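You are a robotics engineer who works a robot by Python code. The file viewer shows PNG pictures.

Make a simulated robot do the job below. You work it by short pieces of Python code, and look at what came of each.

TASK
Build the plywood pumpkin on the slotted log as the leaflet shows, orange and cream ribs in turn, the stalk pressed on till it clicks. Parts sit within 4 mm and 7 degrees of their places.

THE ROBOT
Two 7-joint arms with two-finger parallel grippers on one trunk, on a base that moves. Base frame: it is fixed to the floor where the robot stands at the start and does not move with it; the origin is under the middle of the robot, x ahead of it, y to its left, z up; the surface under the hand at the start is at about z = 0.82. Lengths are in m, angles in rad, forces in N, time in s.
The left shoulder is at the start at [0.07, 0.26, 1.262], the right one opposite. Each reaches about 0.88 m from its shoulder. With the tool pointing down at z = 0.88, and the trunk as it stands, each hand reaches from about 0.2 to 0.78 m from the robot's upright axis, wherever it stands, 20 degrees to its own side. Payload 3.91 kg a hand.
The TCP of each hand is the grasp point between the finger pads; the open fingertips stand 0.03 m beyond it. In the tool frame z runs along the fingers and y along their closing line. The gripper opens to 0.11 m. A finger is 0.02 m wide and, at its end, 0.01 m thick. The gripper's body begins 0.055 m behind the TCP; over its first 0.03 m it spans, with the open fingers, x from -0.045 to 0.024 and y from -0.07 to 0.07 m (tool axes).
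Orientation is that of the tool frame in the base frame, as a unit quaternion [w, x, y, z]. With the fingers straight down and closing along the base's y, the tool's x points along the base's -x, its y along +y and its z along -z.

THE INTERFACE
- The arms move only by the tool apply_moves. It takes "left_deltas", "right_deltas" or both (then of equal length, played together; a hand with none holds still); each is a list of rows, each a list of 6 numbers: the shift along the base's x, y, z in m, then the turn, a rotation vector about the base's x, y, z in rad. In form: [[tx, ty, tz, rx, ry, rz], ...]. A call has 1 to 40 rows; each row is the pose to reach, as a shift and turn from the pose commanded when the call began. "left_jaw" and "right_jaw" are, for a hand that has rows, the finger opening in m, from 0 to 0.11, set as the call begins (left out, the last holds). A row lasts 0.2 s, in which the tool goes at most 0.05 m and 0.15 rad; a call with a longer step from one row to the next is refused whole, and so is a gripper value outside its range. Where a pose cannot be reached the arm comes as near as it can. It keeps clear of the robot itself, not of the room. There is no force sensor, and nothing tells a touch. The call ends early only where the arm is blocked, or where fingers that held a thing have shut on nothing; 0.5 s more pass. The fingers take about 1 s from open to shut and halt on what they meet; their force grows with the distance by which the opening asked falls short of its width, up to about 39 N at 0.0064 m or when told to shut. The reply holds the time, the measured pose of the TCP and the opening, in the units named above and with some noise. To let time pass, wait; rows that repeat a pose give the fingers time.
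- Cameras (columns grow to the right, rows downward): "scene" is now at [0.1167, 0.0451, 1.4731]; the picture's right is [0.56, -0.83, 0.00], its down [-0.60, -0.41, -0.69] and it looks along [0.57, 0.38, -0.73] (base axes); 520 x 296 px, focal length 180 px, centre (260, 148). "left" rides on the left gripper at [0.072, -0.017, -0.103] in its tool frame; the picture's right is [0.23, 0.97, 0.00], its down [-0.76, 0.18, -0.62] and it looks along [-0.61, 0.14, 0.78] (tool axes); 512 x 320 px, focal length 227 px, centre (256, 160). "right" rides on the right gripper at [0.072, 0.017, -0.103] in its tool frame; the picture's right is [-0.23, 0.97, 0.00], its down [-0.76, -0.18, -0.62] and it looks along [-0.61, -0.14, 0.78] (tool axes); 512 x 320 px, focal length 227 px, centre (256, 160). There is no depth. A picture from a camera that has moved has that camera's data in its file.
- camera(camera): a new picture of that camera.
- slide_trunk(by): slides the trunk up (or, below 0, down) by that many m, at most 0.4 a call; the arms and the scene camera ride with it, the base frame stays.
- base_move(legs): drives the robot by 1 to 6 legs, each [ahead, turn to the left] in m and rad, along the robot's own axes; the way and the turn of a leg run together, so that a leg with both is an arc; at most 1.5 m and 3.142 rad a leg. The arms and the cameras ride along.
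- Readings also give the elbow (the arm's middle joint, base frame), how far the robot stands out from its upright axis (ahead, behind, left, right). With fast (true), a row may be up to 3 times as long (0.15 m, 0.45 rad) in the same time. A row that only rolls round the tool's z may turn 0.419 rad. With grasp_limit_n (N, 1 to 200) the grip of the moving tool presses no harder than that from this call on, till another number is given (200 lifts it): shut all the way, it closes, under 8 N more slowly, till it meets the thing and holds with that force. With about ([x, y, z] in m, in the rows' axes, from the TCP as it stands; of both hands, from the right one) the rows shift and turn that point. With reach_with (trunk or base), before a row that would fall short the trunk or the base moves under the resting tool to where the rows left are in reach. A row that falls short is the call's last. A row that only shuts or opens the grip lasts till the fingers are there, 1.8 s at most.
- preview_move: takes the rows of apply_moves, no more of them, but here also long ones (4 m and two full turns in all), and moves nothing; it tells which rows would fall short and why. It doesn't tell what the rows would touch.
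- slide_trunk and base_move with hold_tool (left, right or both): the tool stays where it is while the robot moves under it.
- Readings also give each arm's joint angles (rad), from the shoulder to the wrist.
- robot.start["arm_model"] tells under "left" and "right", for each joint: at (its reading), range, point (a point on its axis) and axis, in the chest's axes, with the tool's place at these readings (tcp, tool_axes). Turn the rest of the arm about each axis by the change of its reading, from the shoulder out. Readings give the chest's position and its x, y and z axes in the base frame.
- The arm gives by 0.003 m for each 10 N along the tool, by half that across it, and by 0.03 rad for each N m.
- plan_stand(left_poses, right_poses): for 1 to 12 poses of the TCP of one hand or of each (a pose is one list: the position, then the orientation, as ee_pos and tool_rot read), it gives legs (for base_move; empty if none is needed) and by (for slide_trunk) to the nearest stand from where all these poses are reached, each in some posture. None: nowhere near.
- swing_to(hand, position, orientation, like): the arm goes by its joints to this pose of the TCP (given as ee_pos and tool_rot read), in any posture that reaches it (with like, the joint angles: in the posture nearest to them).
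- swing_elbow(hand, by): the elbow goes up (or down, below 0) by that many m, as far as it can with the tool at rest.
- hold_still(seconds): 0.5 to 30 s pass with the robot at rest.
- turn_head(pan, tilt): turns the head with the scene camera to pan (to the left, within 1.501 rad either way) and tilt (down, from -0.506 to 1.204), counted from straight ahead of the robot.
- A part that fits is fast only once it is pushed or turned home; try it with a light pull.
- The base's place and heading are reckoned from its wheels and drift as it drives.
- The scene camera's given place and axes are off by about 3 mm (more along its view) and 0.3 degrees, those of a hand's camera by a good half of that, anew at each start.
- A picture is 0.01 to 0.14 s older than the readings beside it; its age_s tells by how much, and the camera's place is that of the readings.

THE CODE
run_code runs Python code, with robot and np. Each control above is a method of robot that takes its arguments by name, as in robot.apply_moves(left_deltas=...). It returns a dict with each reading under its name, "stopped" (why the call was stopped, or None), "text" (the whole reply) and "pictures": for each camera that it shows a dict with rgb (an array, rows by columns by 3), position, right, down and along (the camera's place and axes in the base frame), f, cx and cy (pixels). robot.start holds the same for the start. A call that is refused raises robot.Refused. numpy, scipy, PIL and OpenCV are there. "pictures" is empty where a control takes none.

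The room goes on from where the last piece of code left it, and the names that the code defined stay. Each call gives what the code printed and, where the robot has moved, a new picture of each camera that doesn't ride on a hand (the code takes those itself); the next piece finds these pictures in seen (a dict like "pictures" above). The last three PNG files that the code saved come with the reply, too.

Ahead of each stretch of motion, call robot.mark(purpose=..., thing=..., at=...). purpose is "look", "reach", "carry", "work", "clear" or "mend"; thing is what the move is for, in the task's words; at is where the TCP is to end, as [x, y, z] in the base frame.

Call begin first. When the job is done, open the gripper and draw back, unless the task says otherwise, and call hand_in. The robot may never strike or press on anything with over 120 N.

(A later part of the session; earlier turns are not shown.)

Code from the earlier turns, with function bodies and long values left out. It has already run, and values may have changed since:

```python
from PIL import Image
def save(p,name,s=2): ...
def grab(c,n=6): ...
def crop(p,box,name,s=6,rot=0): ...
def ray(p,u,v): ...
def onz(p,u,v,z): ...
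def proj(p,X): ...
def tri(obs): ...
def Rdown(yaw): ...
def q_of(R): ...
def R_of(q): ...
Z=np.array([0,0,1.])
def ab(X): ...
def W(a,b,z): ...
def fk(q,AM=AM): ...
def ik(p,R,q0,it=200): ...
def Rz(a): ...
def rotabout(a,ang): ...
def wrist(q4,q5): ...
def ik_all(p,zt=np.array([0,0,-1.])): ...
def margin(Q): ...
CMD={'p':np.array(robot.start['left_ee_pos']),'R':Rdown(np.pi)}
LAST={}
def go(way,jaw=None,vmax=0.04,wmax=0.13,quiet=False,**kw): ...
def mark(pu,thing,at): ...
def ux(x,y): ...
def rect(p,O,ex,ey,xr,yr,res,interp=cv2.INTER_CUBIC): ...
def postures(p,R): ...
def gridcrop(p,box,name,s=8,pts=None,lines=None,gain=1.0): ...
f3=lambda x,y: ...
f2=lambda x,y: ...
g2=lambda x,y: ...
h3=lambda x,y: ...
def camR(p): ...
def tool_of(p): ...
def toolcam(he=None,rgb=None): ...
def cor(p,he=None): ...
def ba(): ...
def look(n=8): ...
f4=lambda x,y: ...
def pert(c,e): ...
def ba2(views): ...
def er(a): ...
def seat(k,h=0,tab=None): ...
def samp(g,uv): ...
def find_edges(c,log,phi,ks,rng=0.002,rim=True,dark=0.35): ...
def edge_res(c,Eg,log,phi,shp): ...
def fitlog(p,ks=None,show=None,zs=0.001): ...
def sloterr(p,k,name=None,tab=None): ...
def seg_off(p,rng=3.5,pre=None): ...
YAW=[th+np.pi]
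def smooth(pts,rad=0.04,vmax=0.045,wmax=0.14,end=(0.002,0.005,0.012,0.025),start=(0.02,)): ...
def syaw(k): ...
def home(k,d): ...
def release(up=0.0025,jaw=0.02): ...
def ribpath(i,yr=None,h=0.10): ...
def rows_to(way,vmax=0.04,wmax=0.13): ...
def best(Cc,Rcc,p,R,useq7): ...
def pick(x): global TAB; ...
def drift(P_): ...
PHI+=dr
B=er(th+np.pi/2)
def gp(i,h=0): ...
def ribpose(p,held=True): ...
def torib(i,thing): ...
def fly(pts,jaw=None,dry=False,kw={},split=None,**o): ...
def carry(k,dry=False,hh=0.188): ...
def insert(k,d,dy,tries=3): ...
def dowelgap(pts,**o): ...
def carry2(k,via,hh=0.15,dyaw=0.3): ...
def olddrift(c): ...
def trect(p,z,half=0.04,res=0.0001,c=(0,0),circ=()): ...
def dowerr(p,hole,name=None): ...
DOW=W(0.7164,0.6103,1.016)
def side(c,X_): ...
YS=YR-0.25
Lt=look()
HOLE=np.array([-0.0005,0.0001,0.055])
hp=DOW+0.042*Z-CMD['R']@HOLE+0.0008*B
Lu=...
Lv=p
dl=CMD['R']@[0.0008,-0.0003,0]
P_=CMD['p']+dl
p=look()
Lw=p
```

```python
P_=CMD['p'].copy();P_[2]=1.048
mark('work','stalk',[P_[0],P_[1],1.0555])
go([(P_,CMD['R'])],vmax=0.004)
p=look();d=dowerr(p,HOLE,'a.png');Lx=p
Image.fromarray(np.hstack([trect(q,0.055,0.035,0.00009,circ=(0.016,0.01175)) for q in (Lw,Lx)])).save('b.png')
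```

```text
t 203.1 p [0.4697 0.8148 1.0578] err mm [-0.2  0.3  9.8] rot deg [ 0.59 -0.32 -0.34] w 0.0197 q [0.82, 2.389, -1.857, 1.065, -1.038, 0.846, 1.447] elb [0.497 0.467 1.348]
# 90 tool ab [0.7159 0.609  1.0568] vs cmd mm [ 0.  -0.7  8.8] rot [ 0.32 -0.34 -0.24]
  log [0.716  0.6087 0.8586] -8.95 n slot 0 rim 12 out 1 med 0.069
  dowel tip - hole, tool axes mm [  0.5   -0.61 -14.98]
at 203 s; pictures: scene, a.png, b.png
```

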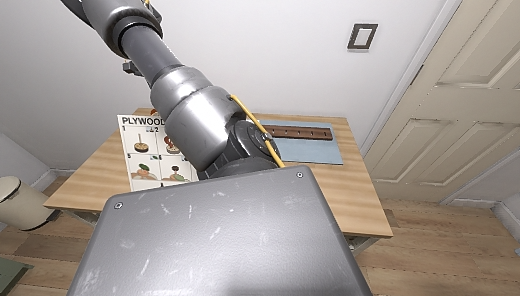

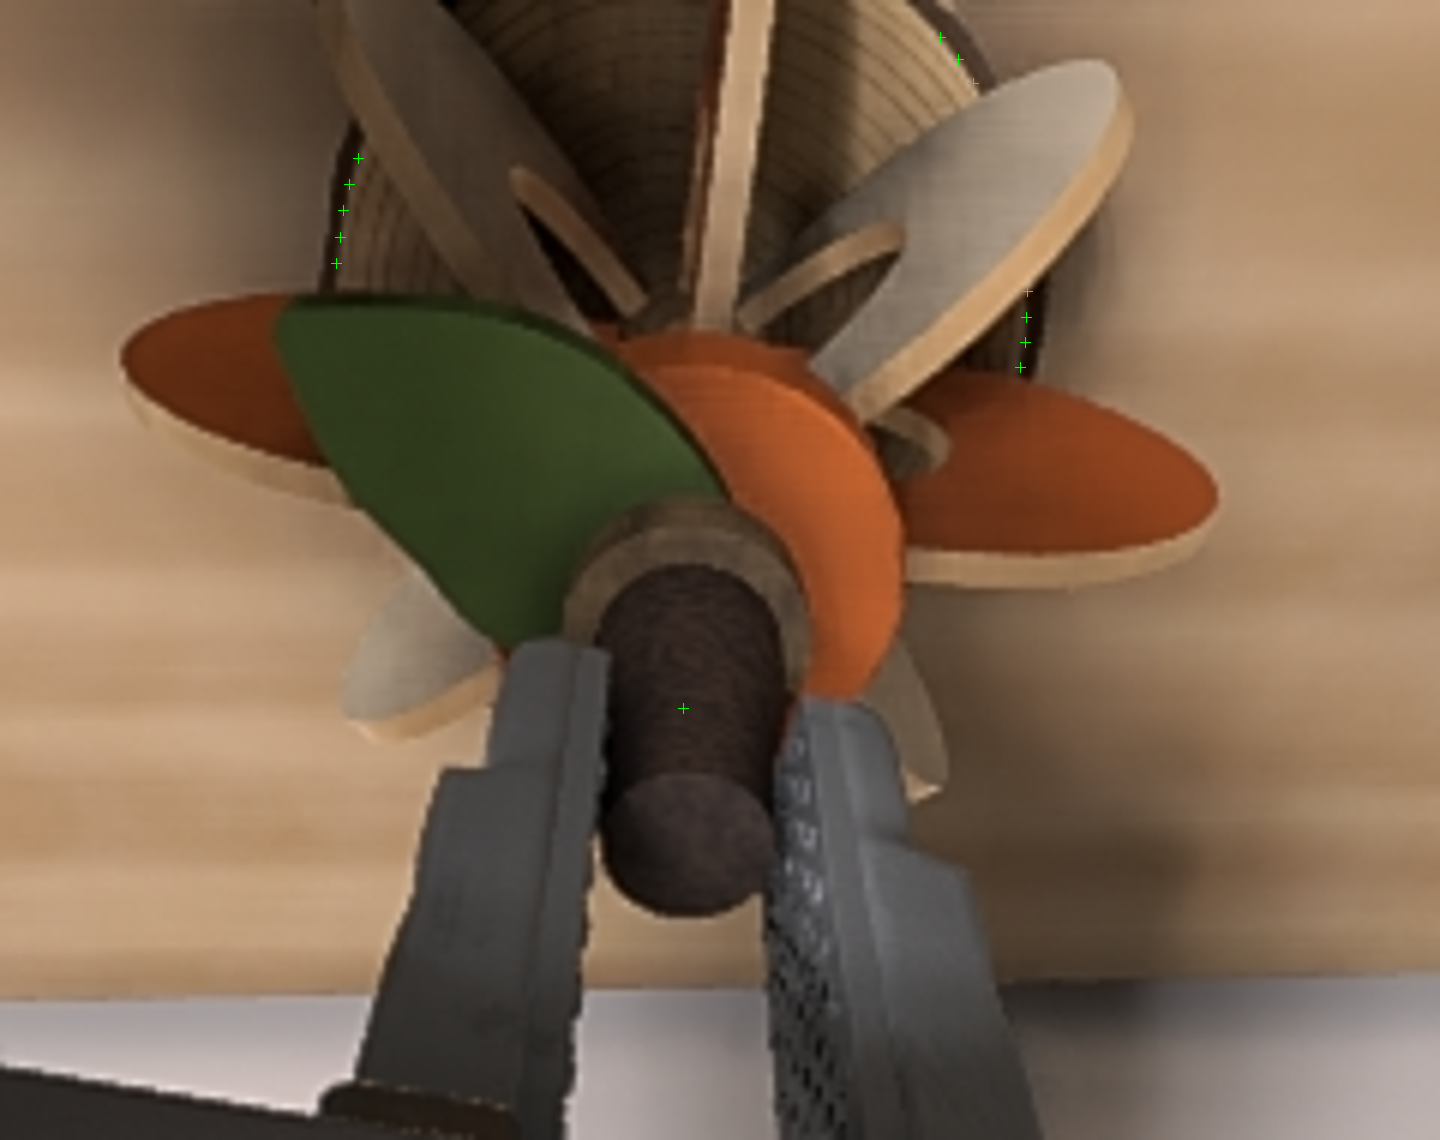

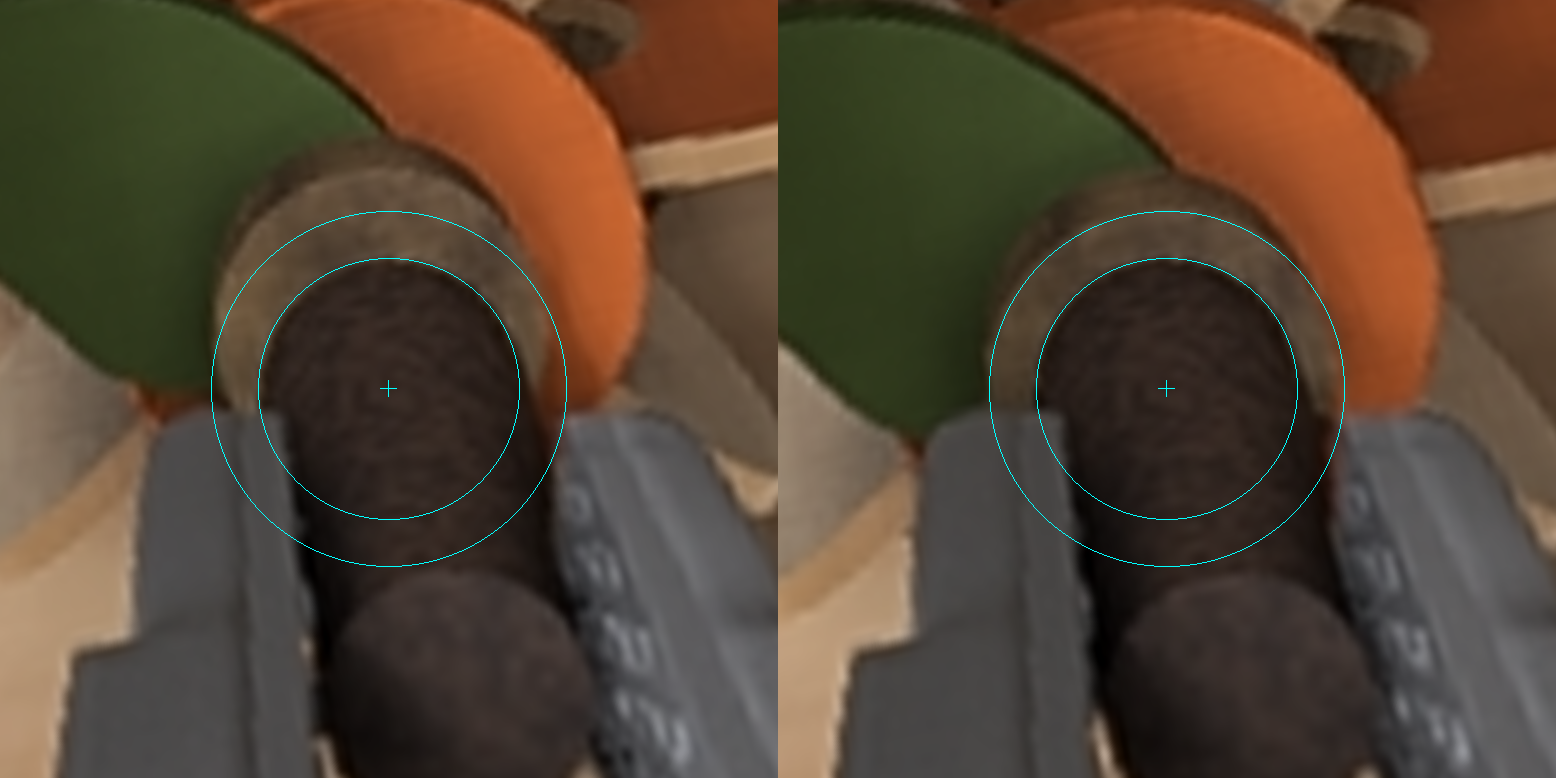

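```python
P_=CMD['p'].copy();P_[2]=1.0435
go([(P_,CMD['R'])],vmax=0.0025)
p=look();d=dowerr(p,HOLE);Ly=p
Image.fromarray(np.hstack([trect(q,0.055,0.035,0.00009,circ=(0.016,0.01175)) for q in (Lx,Ly)])).save('b.png')
```

```text
t 204.0 p [0.4692 0.815  1.0576] err mm [-0.7  0.5 14.1] rot deg [ 0.73 -0.88 -0.11] w 0.0199 q [0.831, 2.396, -1.854, 1.07, -1.035, 0.834, 1.45] elb [0.495 0.475 1.348]
# 91 tool ab [0.7152 0.6089 1.0564] vs cmd mm [-0.7 -0.8 12.9] rot [ 0.21 -1.1  -0.07]
  log [0.7162 0.6081 0.8584] -8.95 n slot 0 rim 12 out 1 med 0.068
  dowel tip - hole, tool axes mm [  0.01  -1.01 -15.14]
at 204 s; pictures: scene, b.png
```

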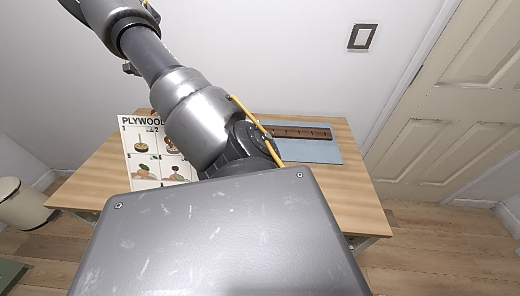

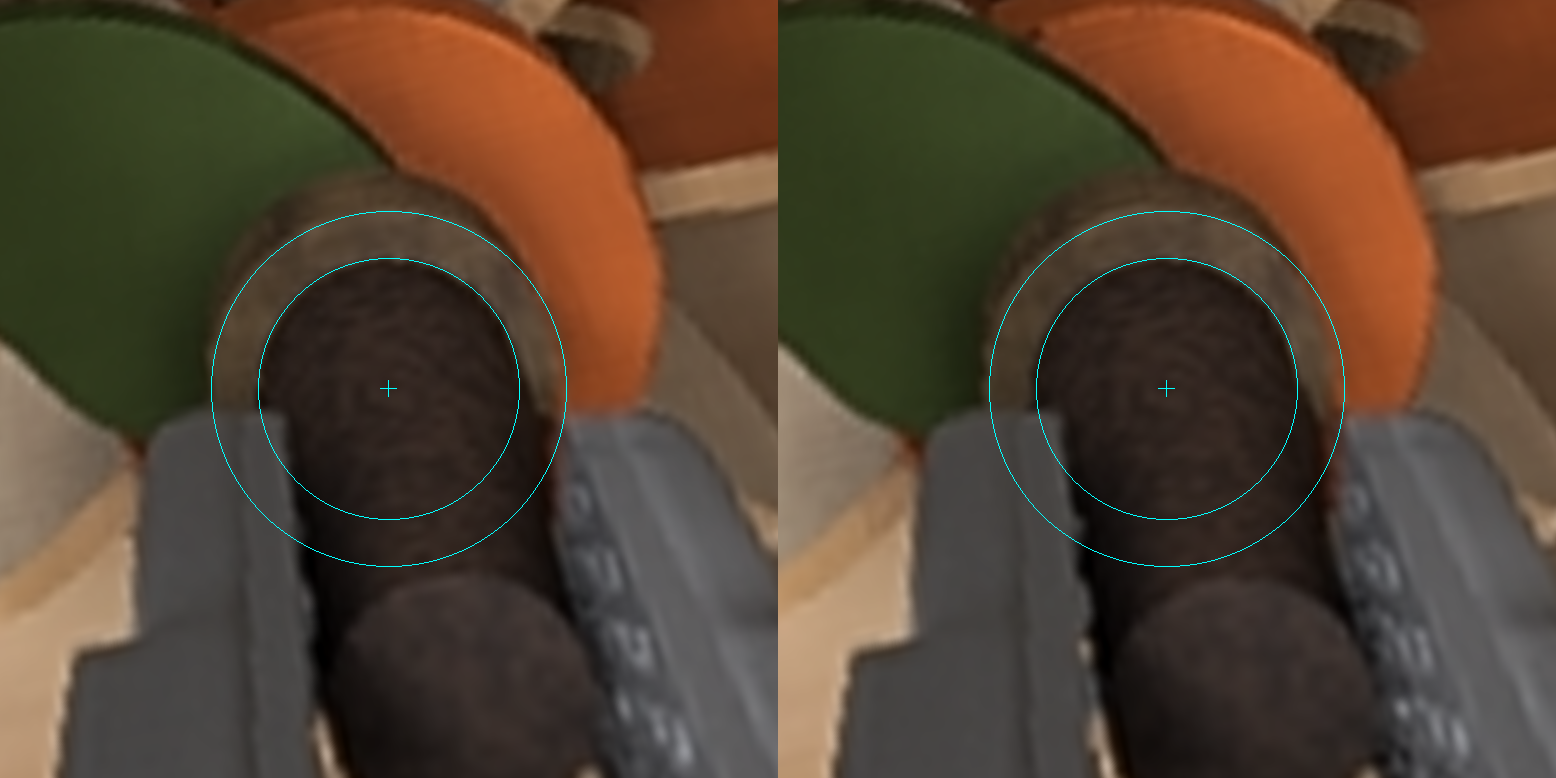

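```python
P_=CMD['p'].copy();P1=P_.copy();P1[2]=1.0575;P_[2]=1.0603
go([(P1,CMD['R']),(P_-0.0014*Z,CMD['R']),(P_,CMD['R'])],vmax=0.005)
p=look();d=dowerr(p,HOLE,'a.png');Lz=p
Image.fromarray(np.hstack([trect(q,0.055,0.035,0.00009,circ=(0.016,0.01175)) for q in (Lx,Lz)])).save('b.png')
```

```text
t 205.1 p [0.4702 0.815  1.0577] err mm [ 0.3  0.5 -2.6] rot deg [-0.1  -0.23 -0.23] w 0.0199 q [0.815, 2.396, -1.85, 1.072, -1.045, 0.852, 1.443] elb [0.492 0.471 1.349]
# 92 tool ab [0.7146 0.6099 1.0569] vs cmd mm [-1.3  0.2 -3.4] rot [-0.1  -0.04 -0.09]
  log [0.7141 0.6091 0.8587] -8.95 n slot 0 rim 12 out 0 med 0.06
  dowel tip - hole, tool axes mm [  0.82  -0.98 -15.03]
at 205 s; pictures: scene, a.png, b.png
```

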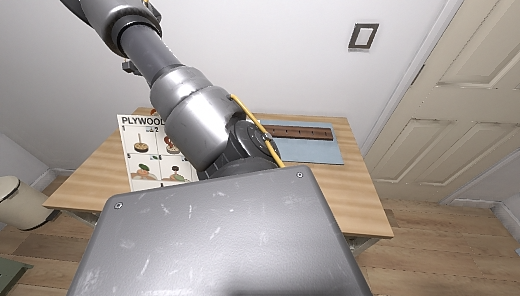

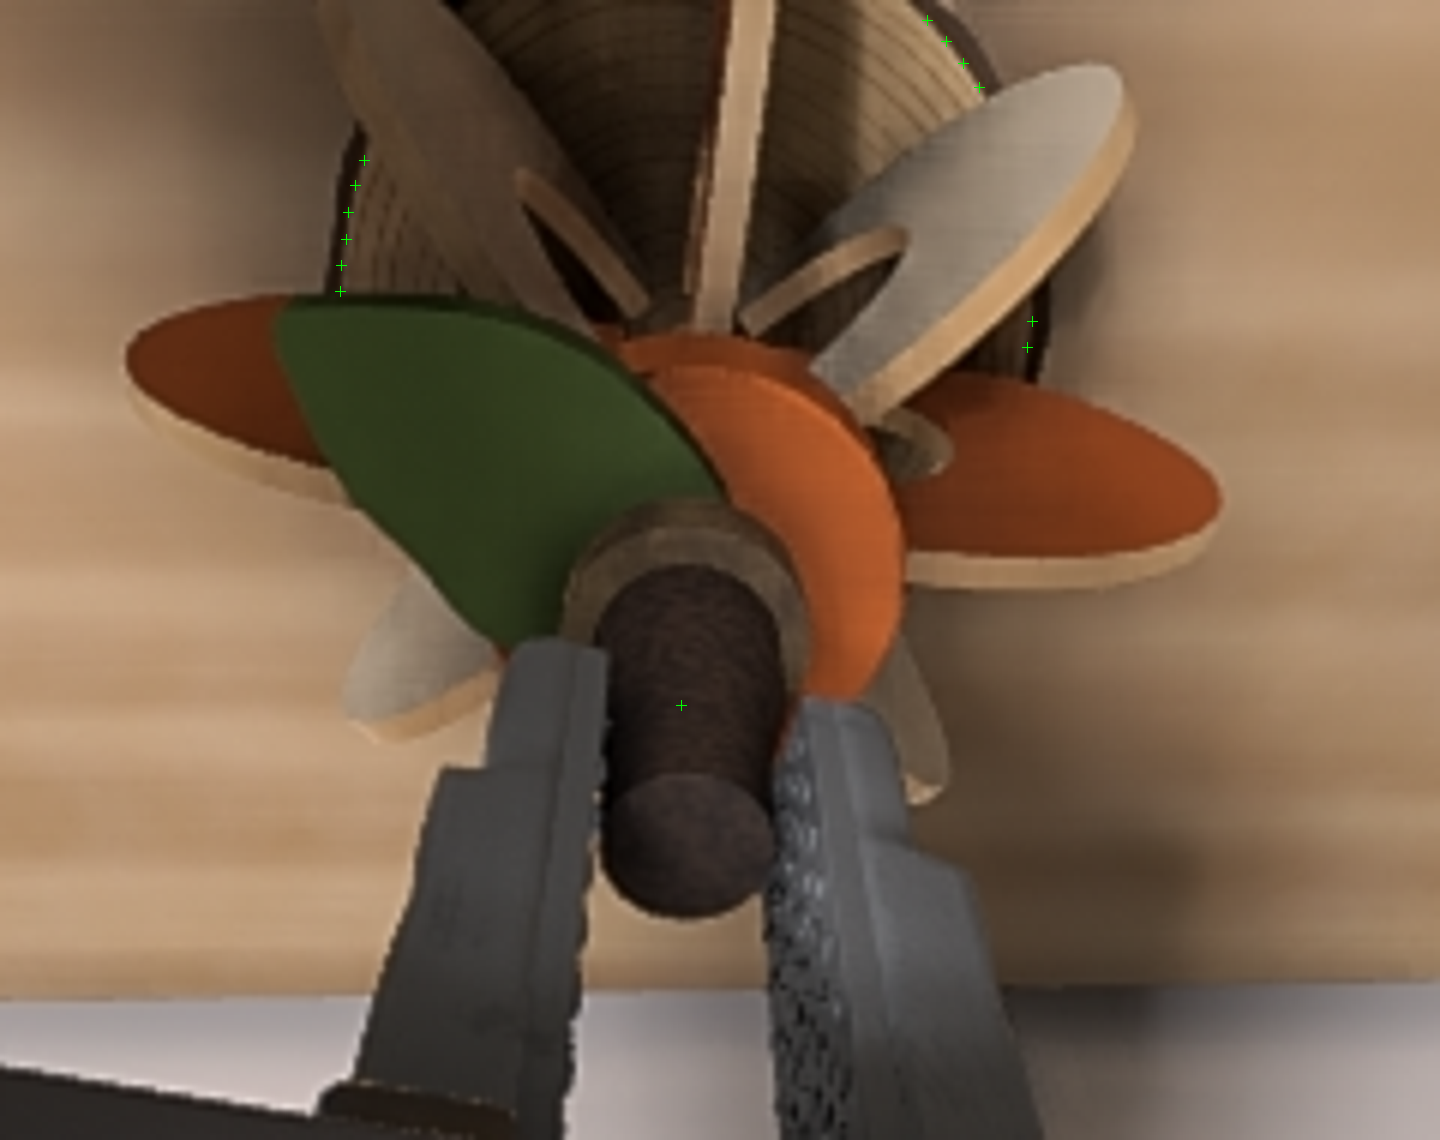

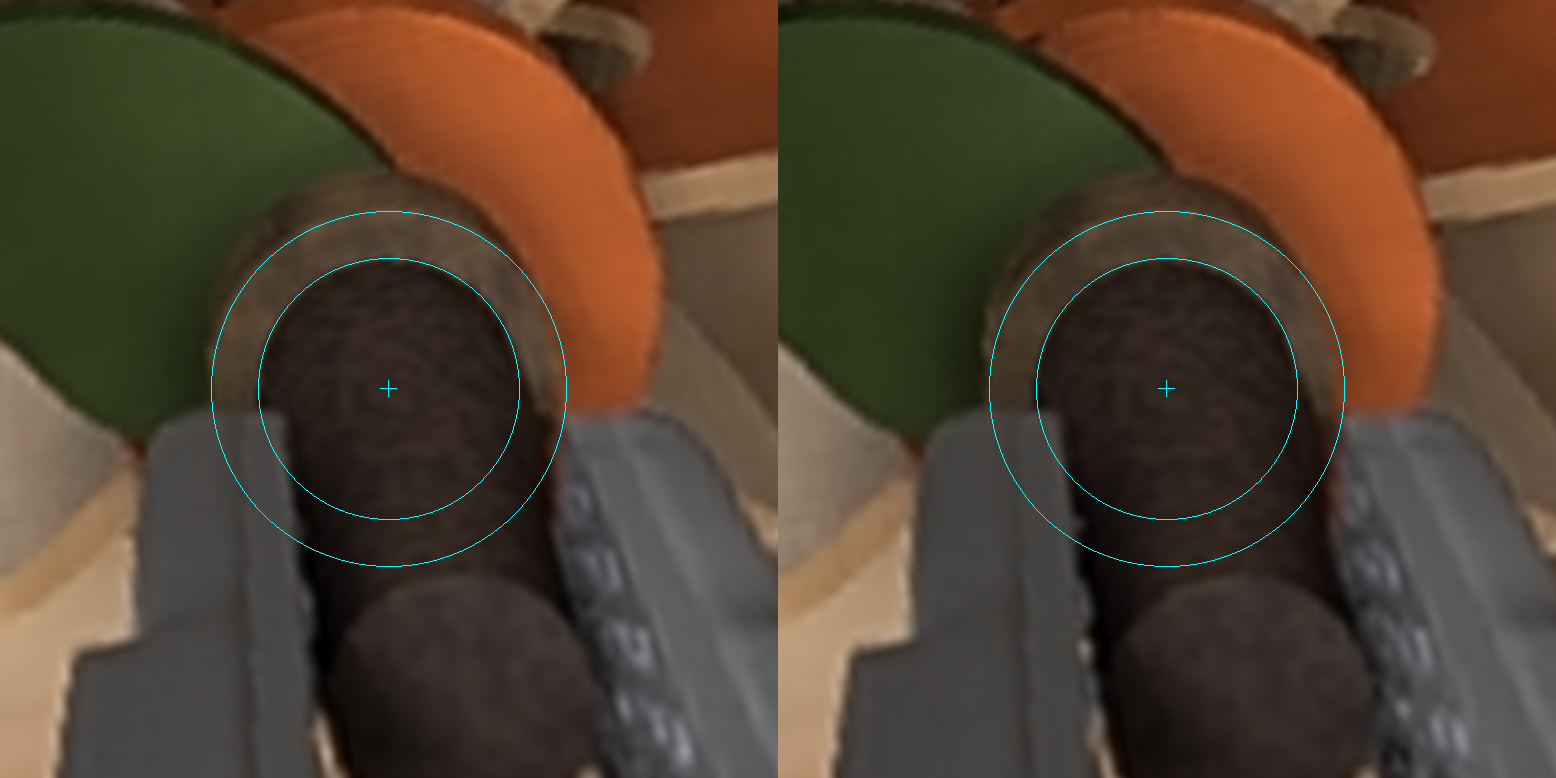

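```python
go([(CMD['p']+0.0016*Z,CMD['R'])],vmax=0.005)
p=look();d=dowerr(p,HOLE);Lz2=p
Image.fromarray(np.hstack([trect(q,0.055,0.035,0.00009,circ=(0.016,0.01175)) for q in (Lx,Lz2)])).save('b.png')
```

```text
t 205.7 p [0.4712 0.8149 1.0584] err mm [ 1.3  0.4 -3.5] rot deg [-0.22 -0.24 -0.34] w 0.0198 q [0.813, 2.396, -1.85, 1.07, -1.045, 0.857, 1.442] elb [0.493 0.466 1.354]
# 93 tool ab [0.7155 0.6101 1.0584] vs cmd mm [-0.3  0.4 -3.5] rot [-0.2  -0.18 -0.24]
  log [0.7155 0.6091 0.8599] -8.95 n slot 0 rim 11 out 2 med 0.137
  dowel tip - hole, tool axes mm [  0.47  -1.01 -14.65]
at 206 s; pictures: scene, b.png
```

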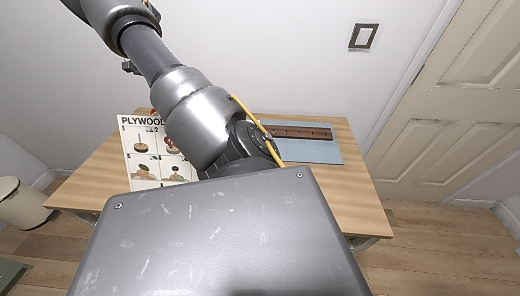

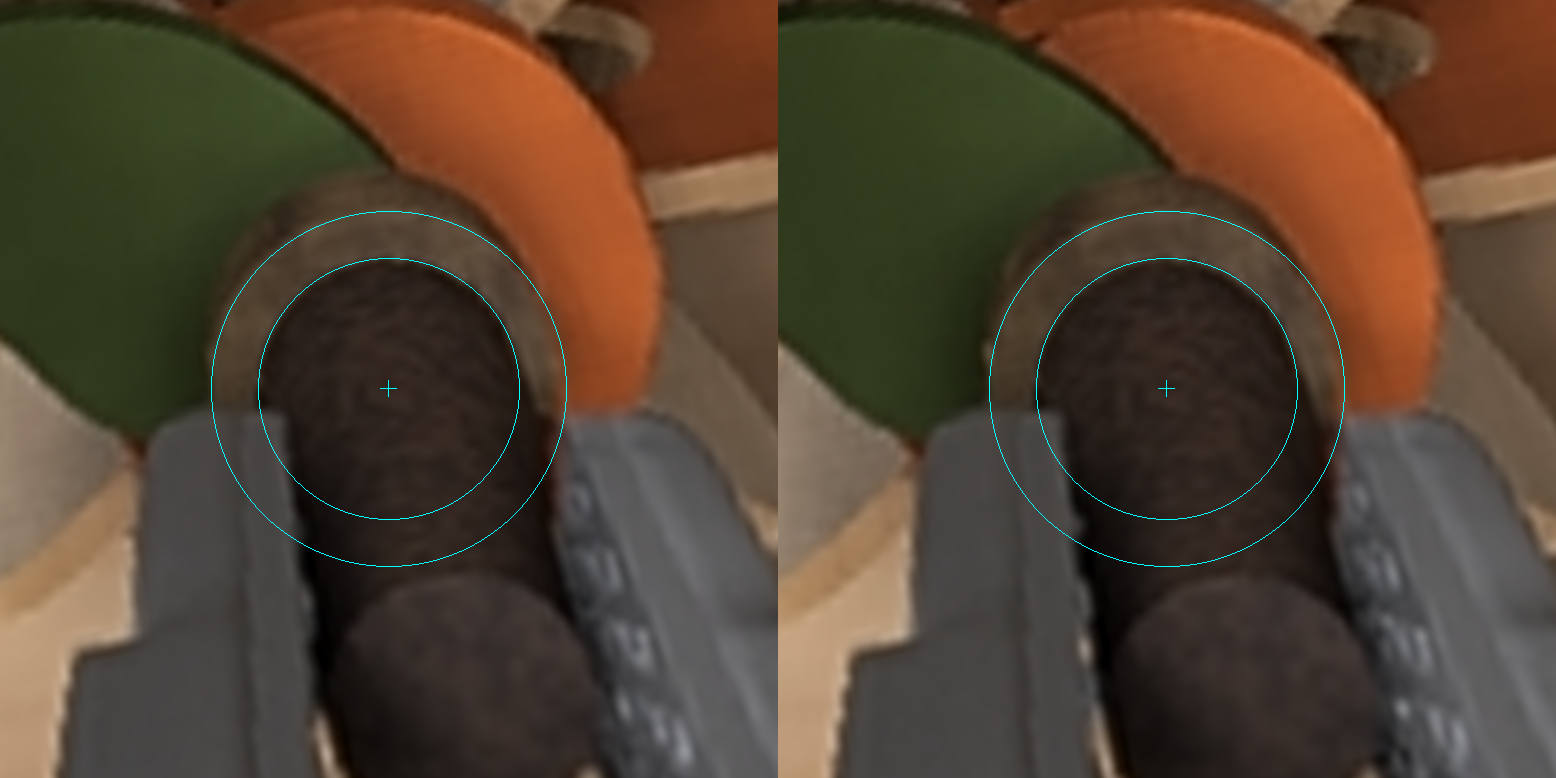

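```python
P_=CMD['p'].copy();P_[2]=1.0575
pe=W(0.69,0.47,1.16)
mark('clear','stalk',pe)
go([(P_,CMD['R'])],vmax=0.005)
go([(P_+0.0005*Z,CMD['R'])],jaw=0.06)
p0=CMD['p'].copy();p0[2]=1.125
if fly([(p0,YAW[0]),(pe,YAW[0]+0.6)],end=(0.008,0.02),rad=0.03):
    Lf1=look();save(Lf1,'a.png',3);lg,_,_=fitlog(Lf1)
    Sf=grab('scene',10);crop(Sf,(110,75,230,200),'b.png',8)
```

```text
t 206.3 p [0.4703 0.8135 1.0568] err mm [ 0.4 -1.  -0.7] rot deg [-0.1  -0.35 -0.23] w 0.0199 q [0.82, 2.395, -1.854, 1.068, -1.044, 0.852, 1.442] elb [0.498 0.473 1.35 ]
t 207.5 p [0.4695 0.8146 1.0574] err mm [-0.4  0.1 -0.6] rot deg [-0.1  -0.23 -0.23] w 0.0602 q [0.819, 2.396, -1.852, 1.07, -1.045, 0.853, 1.442] elb [0.493 0.471 1.352]
8 rows: left hand would fall short: row 7, 8 (row 7: joint 2, 5 at its end (1 is at the shoulder); short by 0.008 m and 0.035 rad; another posture of the arm reaches the last pose; with reach_with the robot looks for a place from which the rows are in reach)
at 208 s; pictures: scene
```

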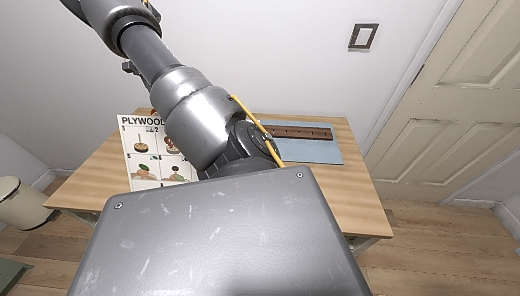

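```python
for e_,y_ in [((0.72,0.44,1.14),0.7),((0.73,0.45,1.135),0.6),((0.745,0.46,1.135),0.7)]:
    pe=W(*e_);pts=[(p0,YAW[0]),(pe,YAW[0]+y_)]
    if fly(pts,dry=True,end=(0.008,0.02),rad=0.03):
        mark('clear','stalk',pe);fly(pts,end=(0.008,0.02),rad=0.03)
        Lf1=look();save(Lf1,'a.png',3)
        Sf=grab('scene',10);crop(Sf,(110,75,230,200),'b.png',8)
        break
cz=cor(Lz2);tip=onz(cz,140+277/6,312/6,0.990+0.001);c0=tool_of(Lz2)[0]
print('leaf heading from the far orange rib',np.degrees(np.arctan2(*(tip-c0)[1::-1])-PHI))
```

```text
9 rows: every row is in reach
8 rows: every row is in reach
9 rows: every row is in reach
leaf heading from the far orange rib -119.90331874344442
at 208 s; pictures: scene
```

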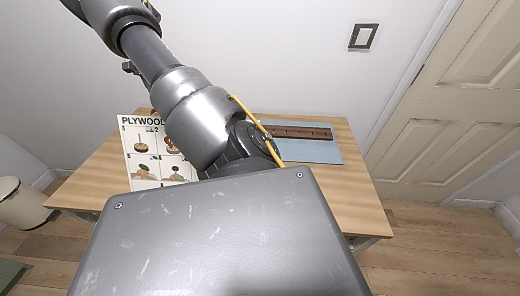

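```python
pe=W(0.72,0.44,1.14);mark('clear','stalk',pe)
fly([(p0,YAW[0]),(pe,YAW[0]+0.7)],end=(0.008,0.02),rad=0.03)
Lf1=look();save(Lf1,'a.png',3)
Sf=grab('scene',10);crop(Sf,(110,75,230,200),'b.png',8)
```

```text
9 rows: every row is in reach
t 209.7 p [0.5307 0.6534 1.1401] err mm [-0.  -2.6  0.1] rot deg [ 0.3  -0.12 -0.2 ] w 0.0602 q [0.641, 2.531, -1.292, 1.511, -1.243, 0.731, 2.529] elb [0.464 0.434 1.424]
# 94 tool ab [0.7197 0.4365 1.1394] vs cmd mm [-0.3 -3.5 -0.6] rot [ 0.29 -0.2  -0.19]
at 210 s; pictures: scene, a.png, b.png
```

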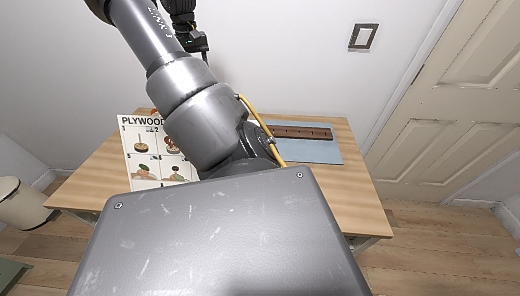

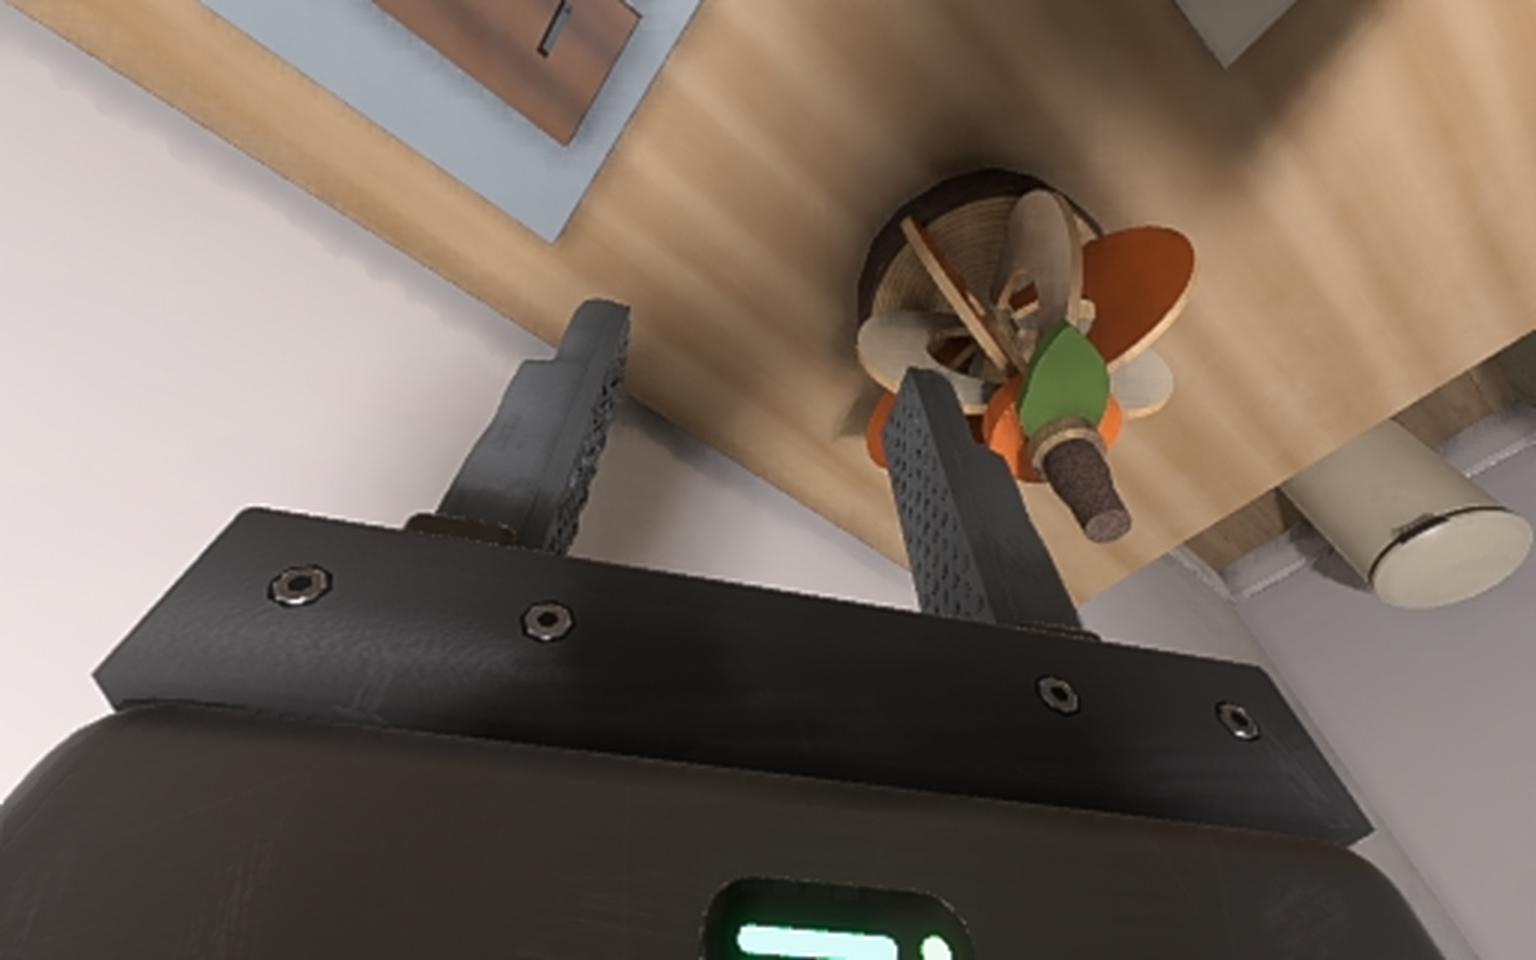

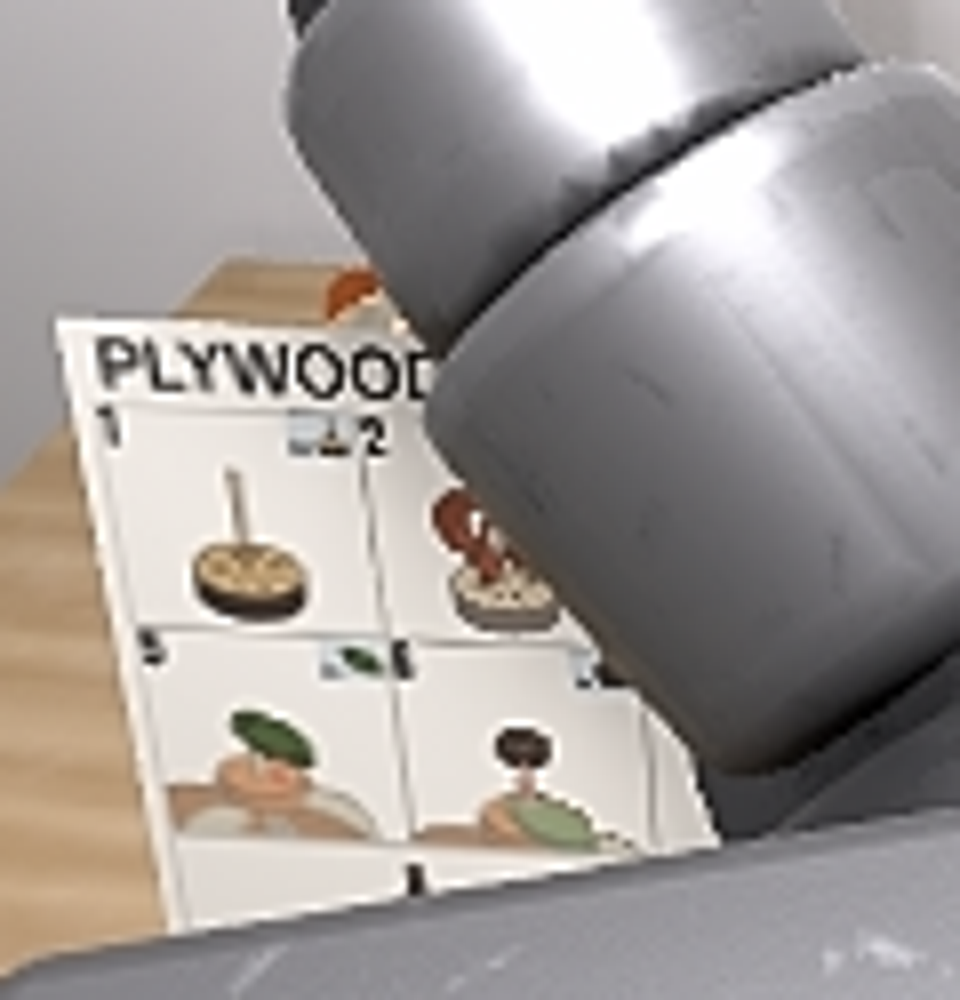

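```python
cf=cor(Lf1);lg,_,_=fitlog(Lf1)
o_,d_=ray(cf,1108/3,524/3);tt=((lg-o_)[:2]@d_[:2])/(d_[:2]@d_[:2]);top=o_+tt*d_
print('stalk top',ab(top),'off axis mm',1000*np.linalg.norm((top-lg)[:2]))
tip=onz(cf,1064/3,321/3,0.990);print('leaf',np.degrees(np.arctan2(*(tip-lg)[1::-1])-PHI),np.linalg.norm((tip-lg)[:2]))
crop(Lf1,(275,45,410,190),'a.png',8,180)
```

```text
log [0.7168 0.6081 0.8579] -8.95 n slot 0 rim 23 out 7 med 0.152
stalk top [0.7168 0.6081 1.0441] off axis mm 0.06537299608686616
leaf -118.04888415781367 0.06270406596971764
at 210 s; pictures: a.png
```

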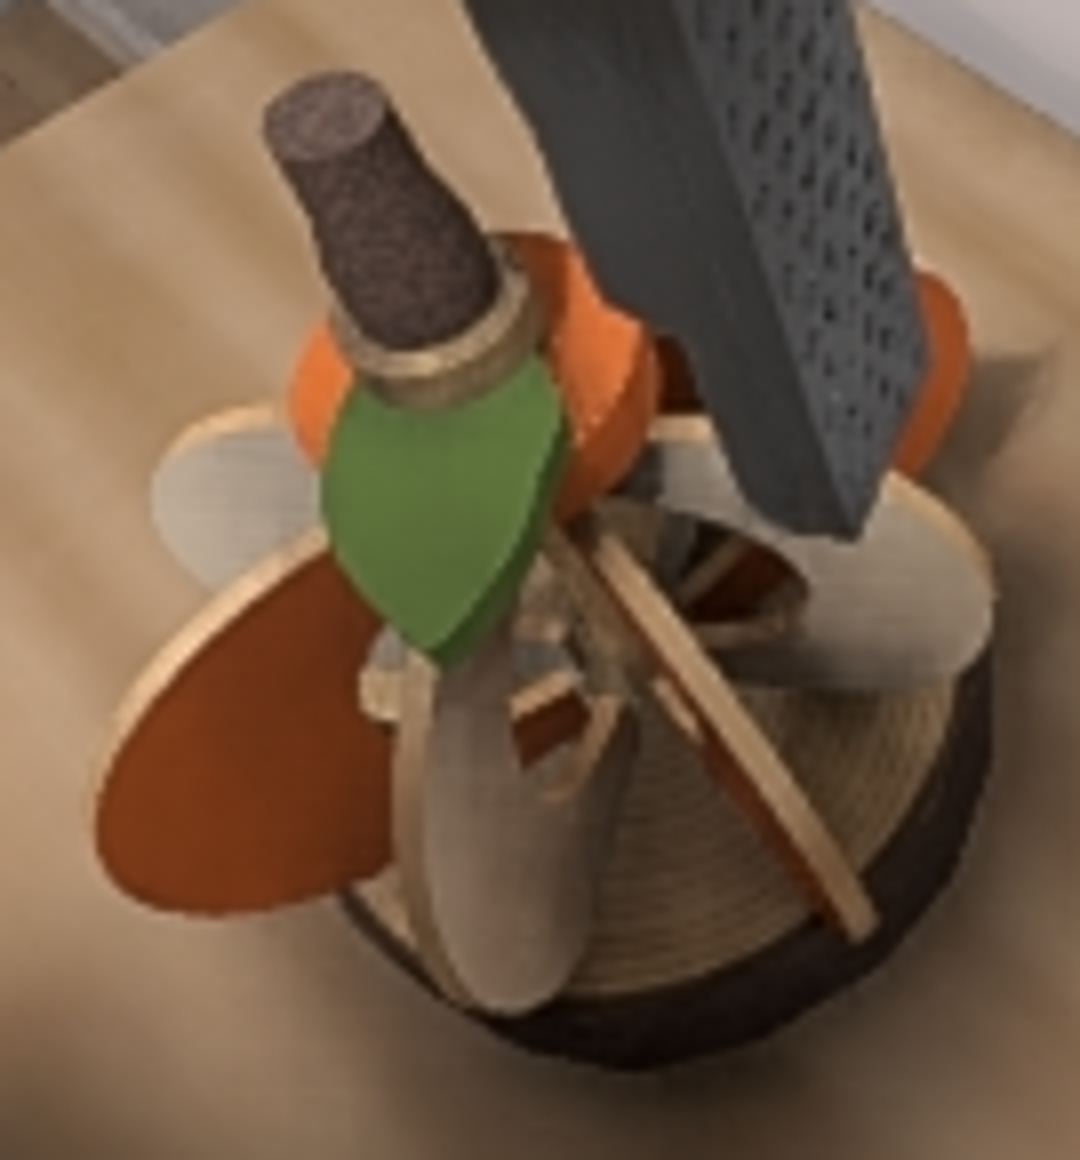

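Request:
hand_in()

```text
Handed in.
```

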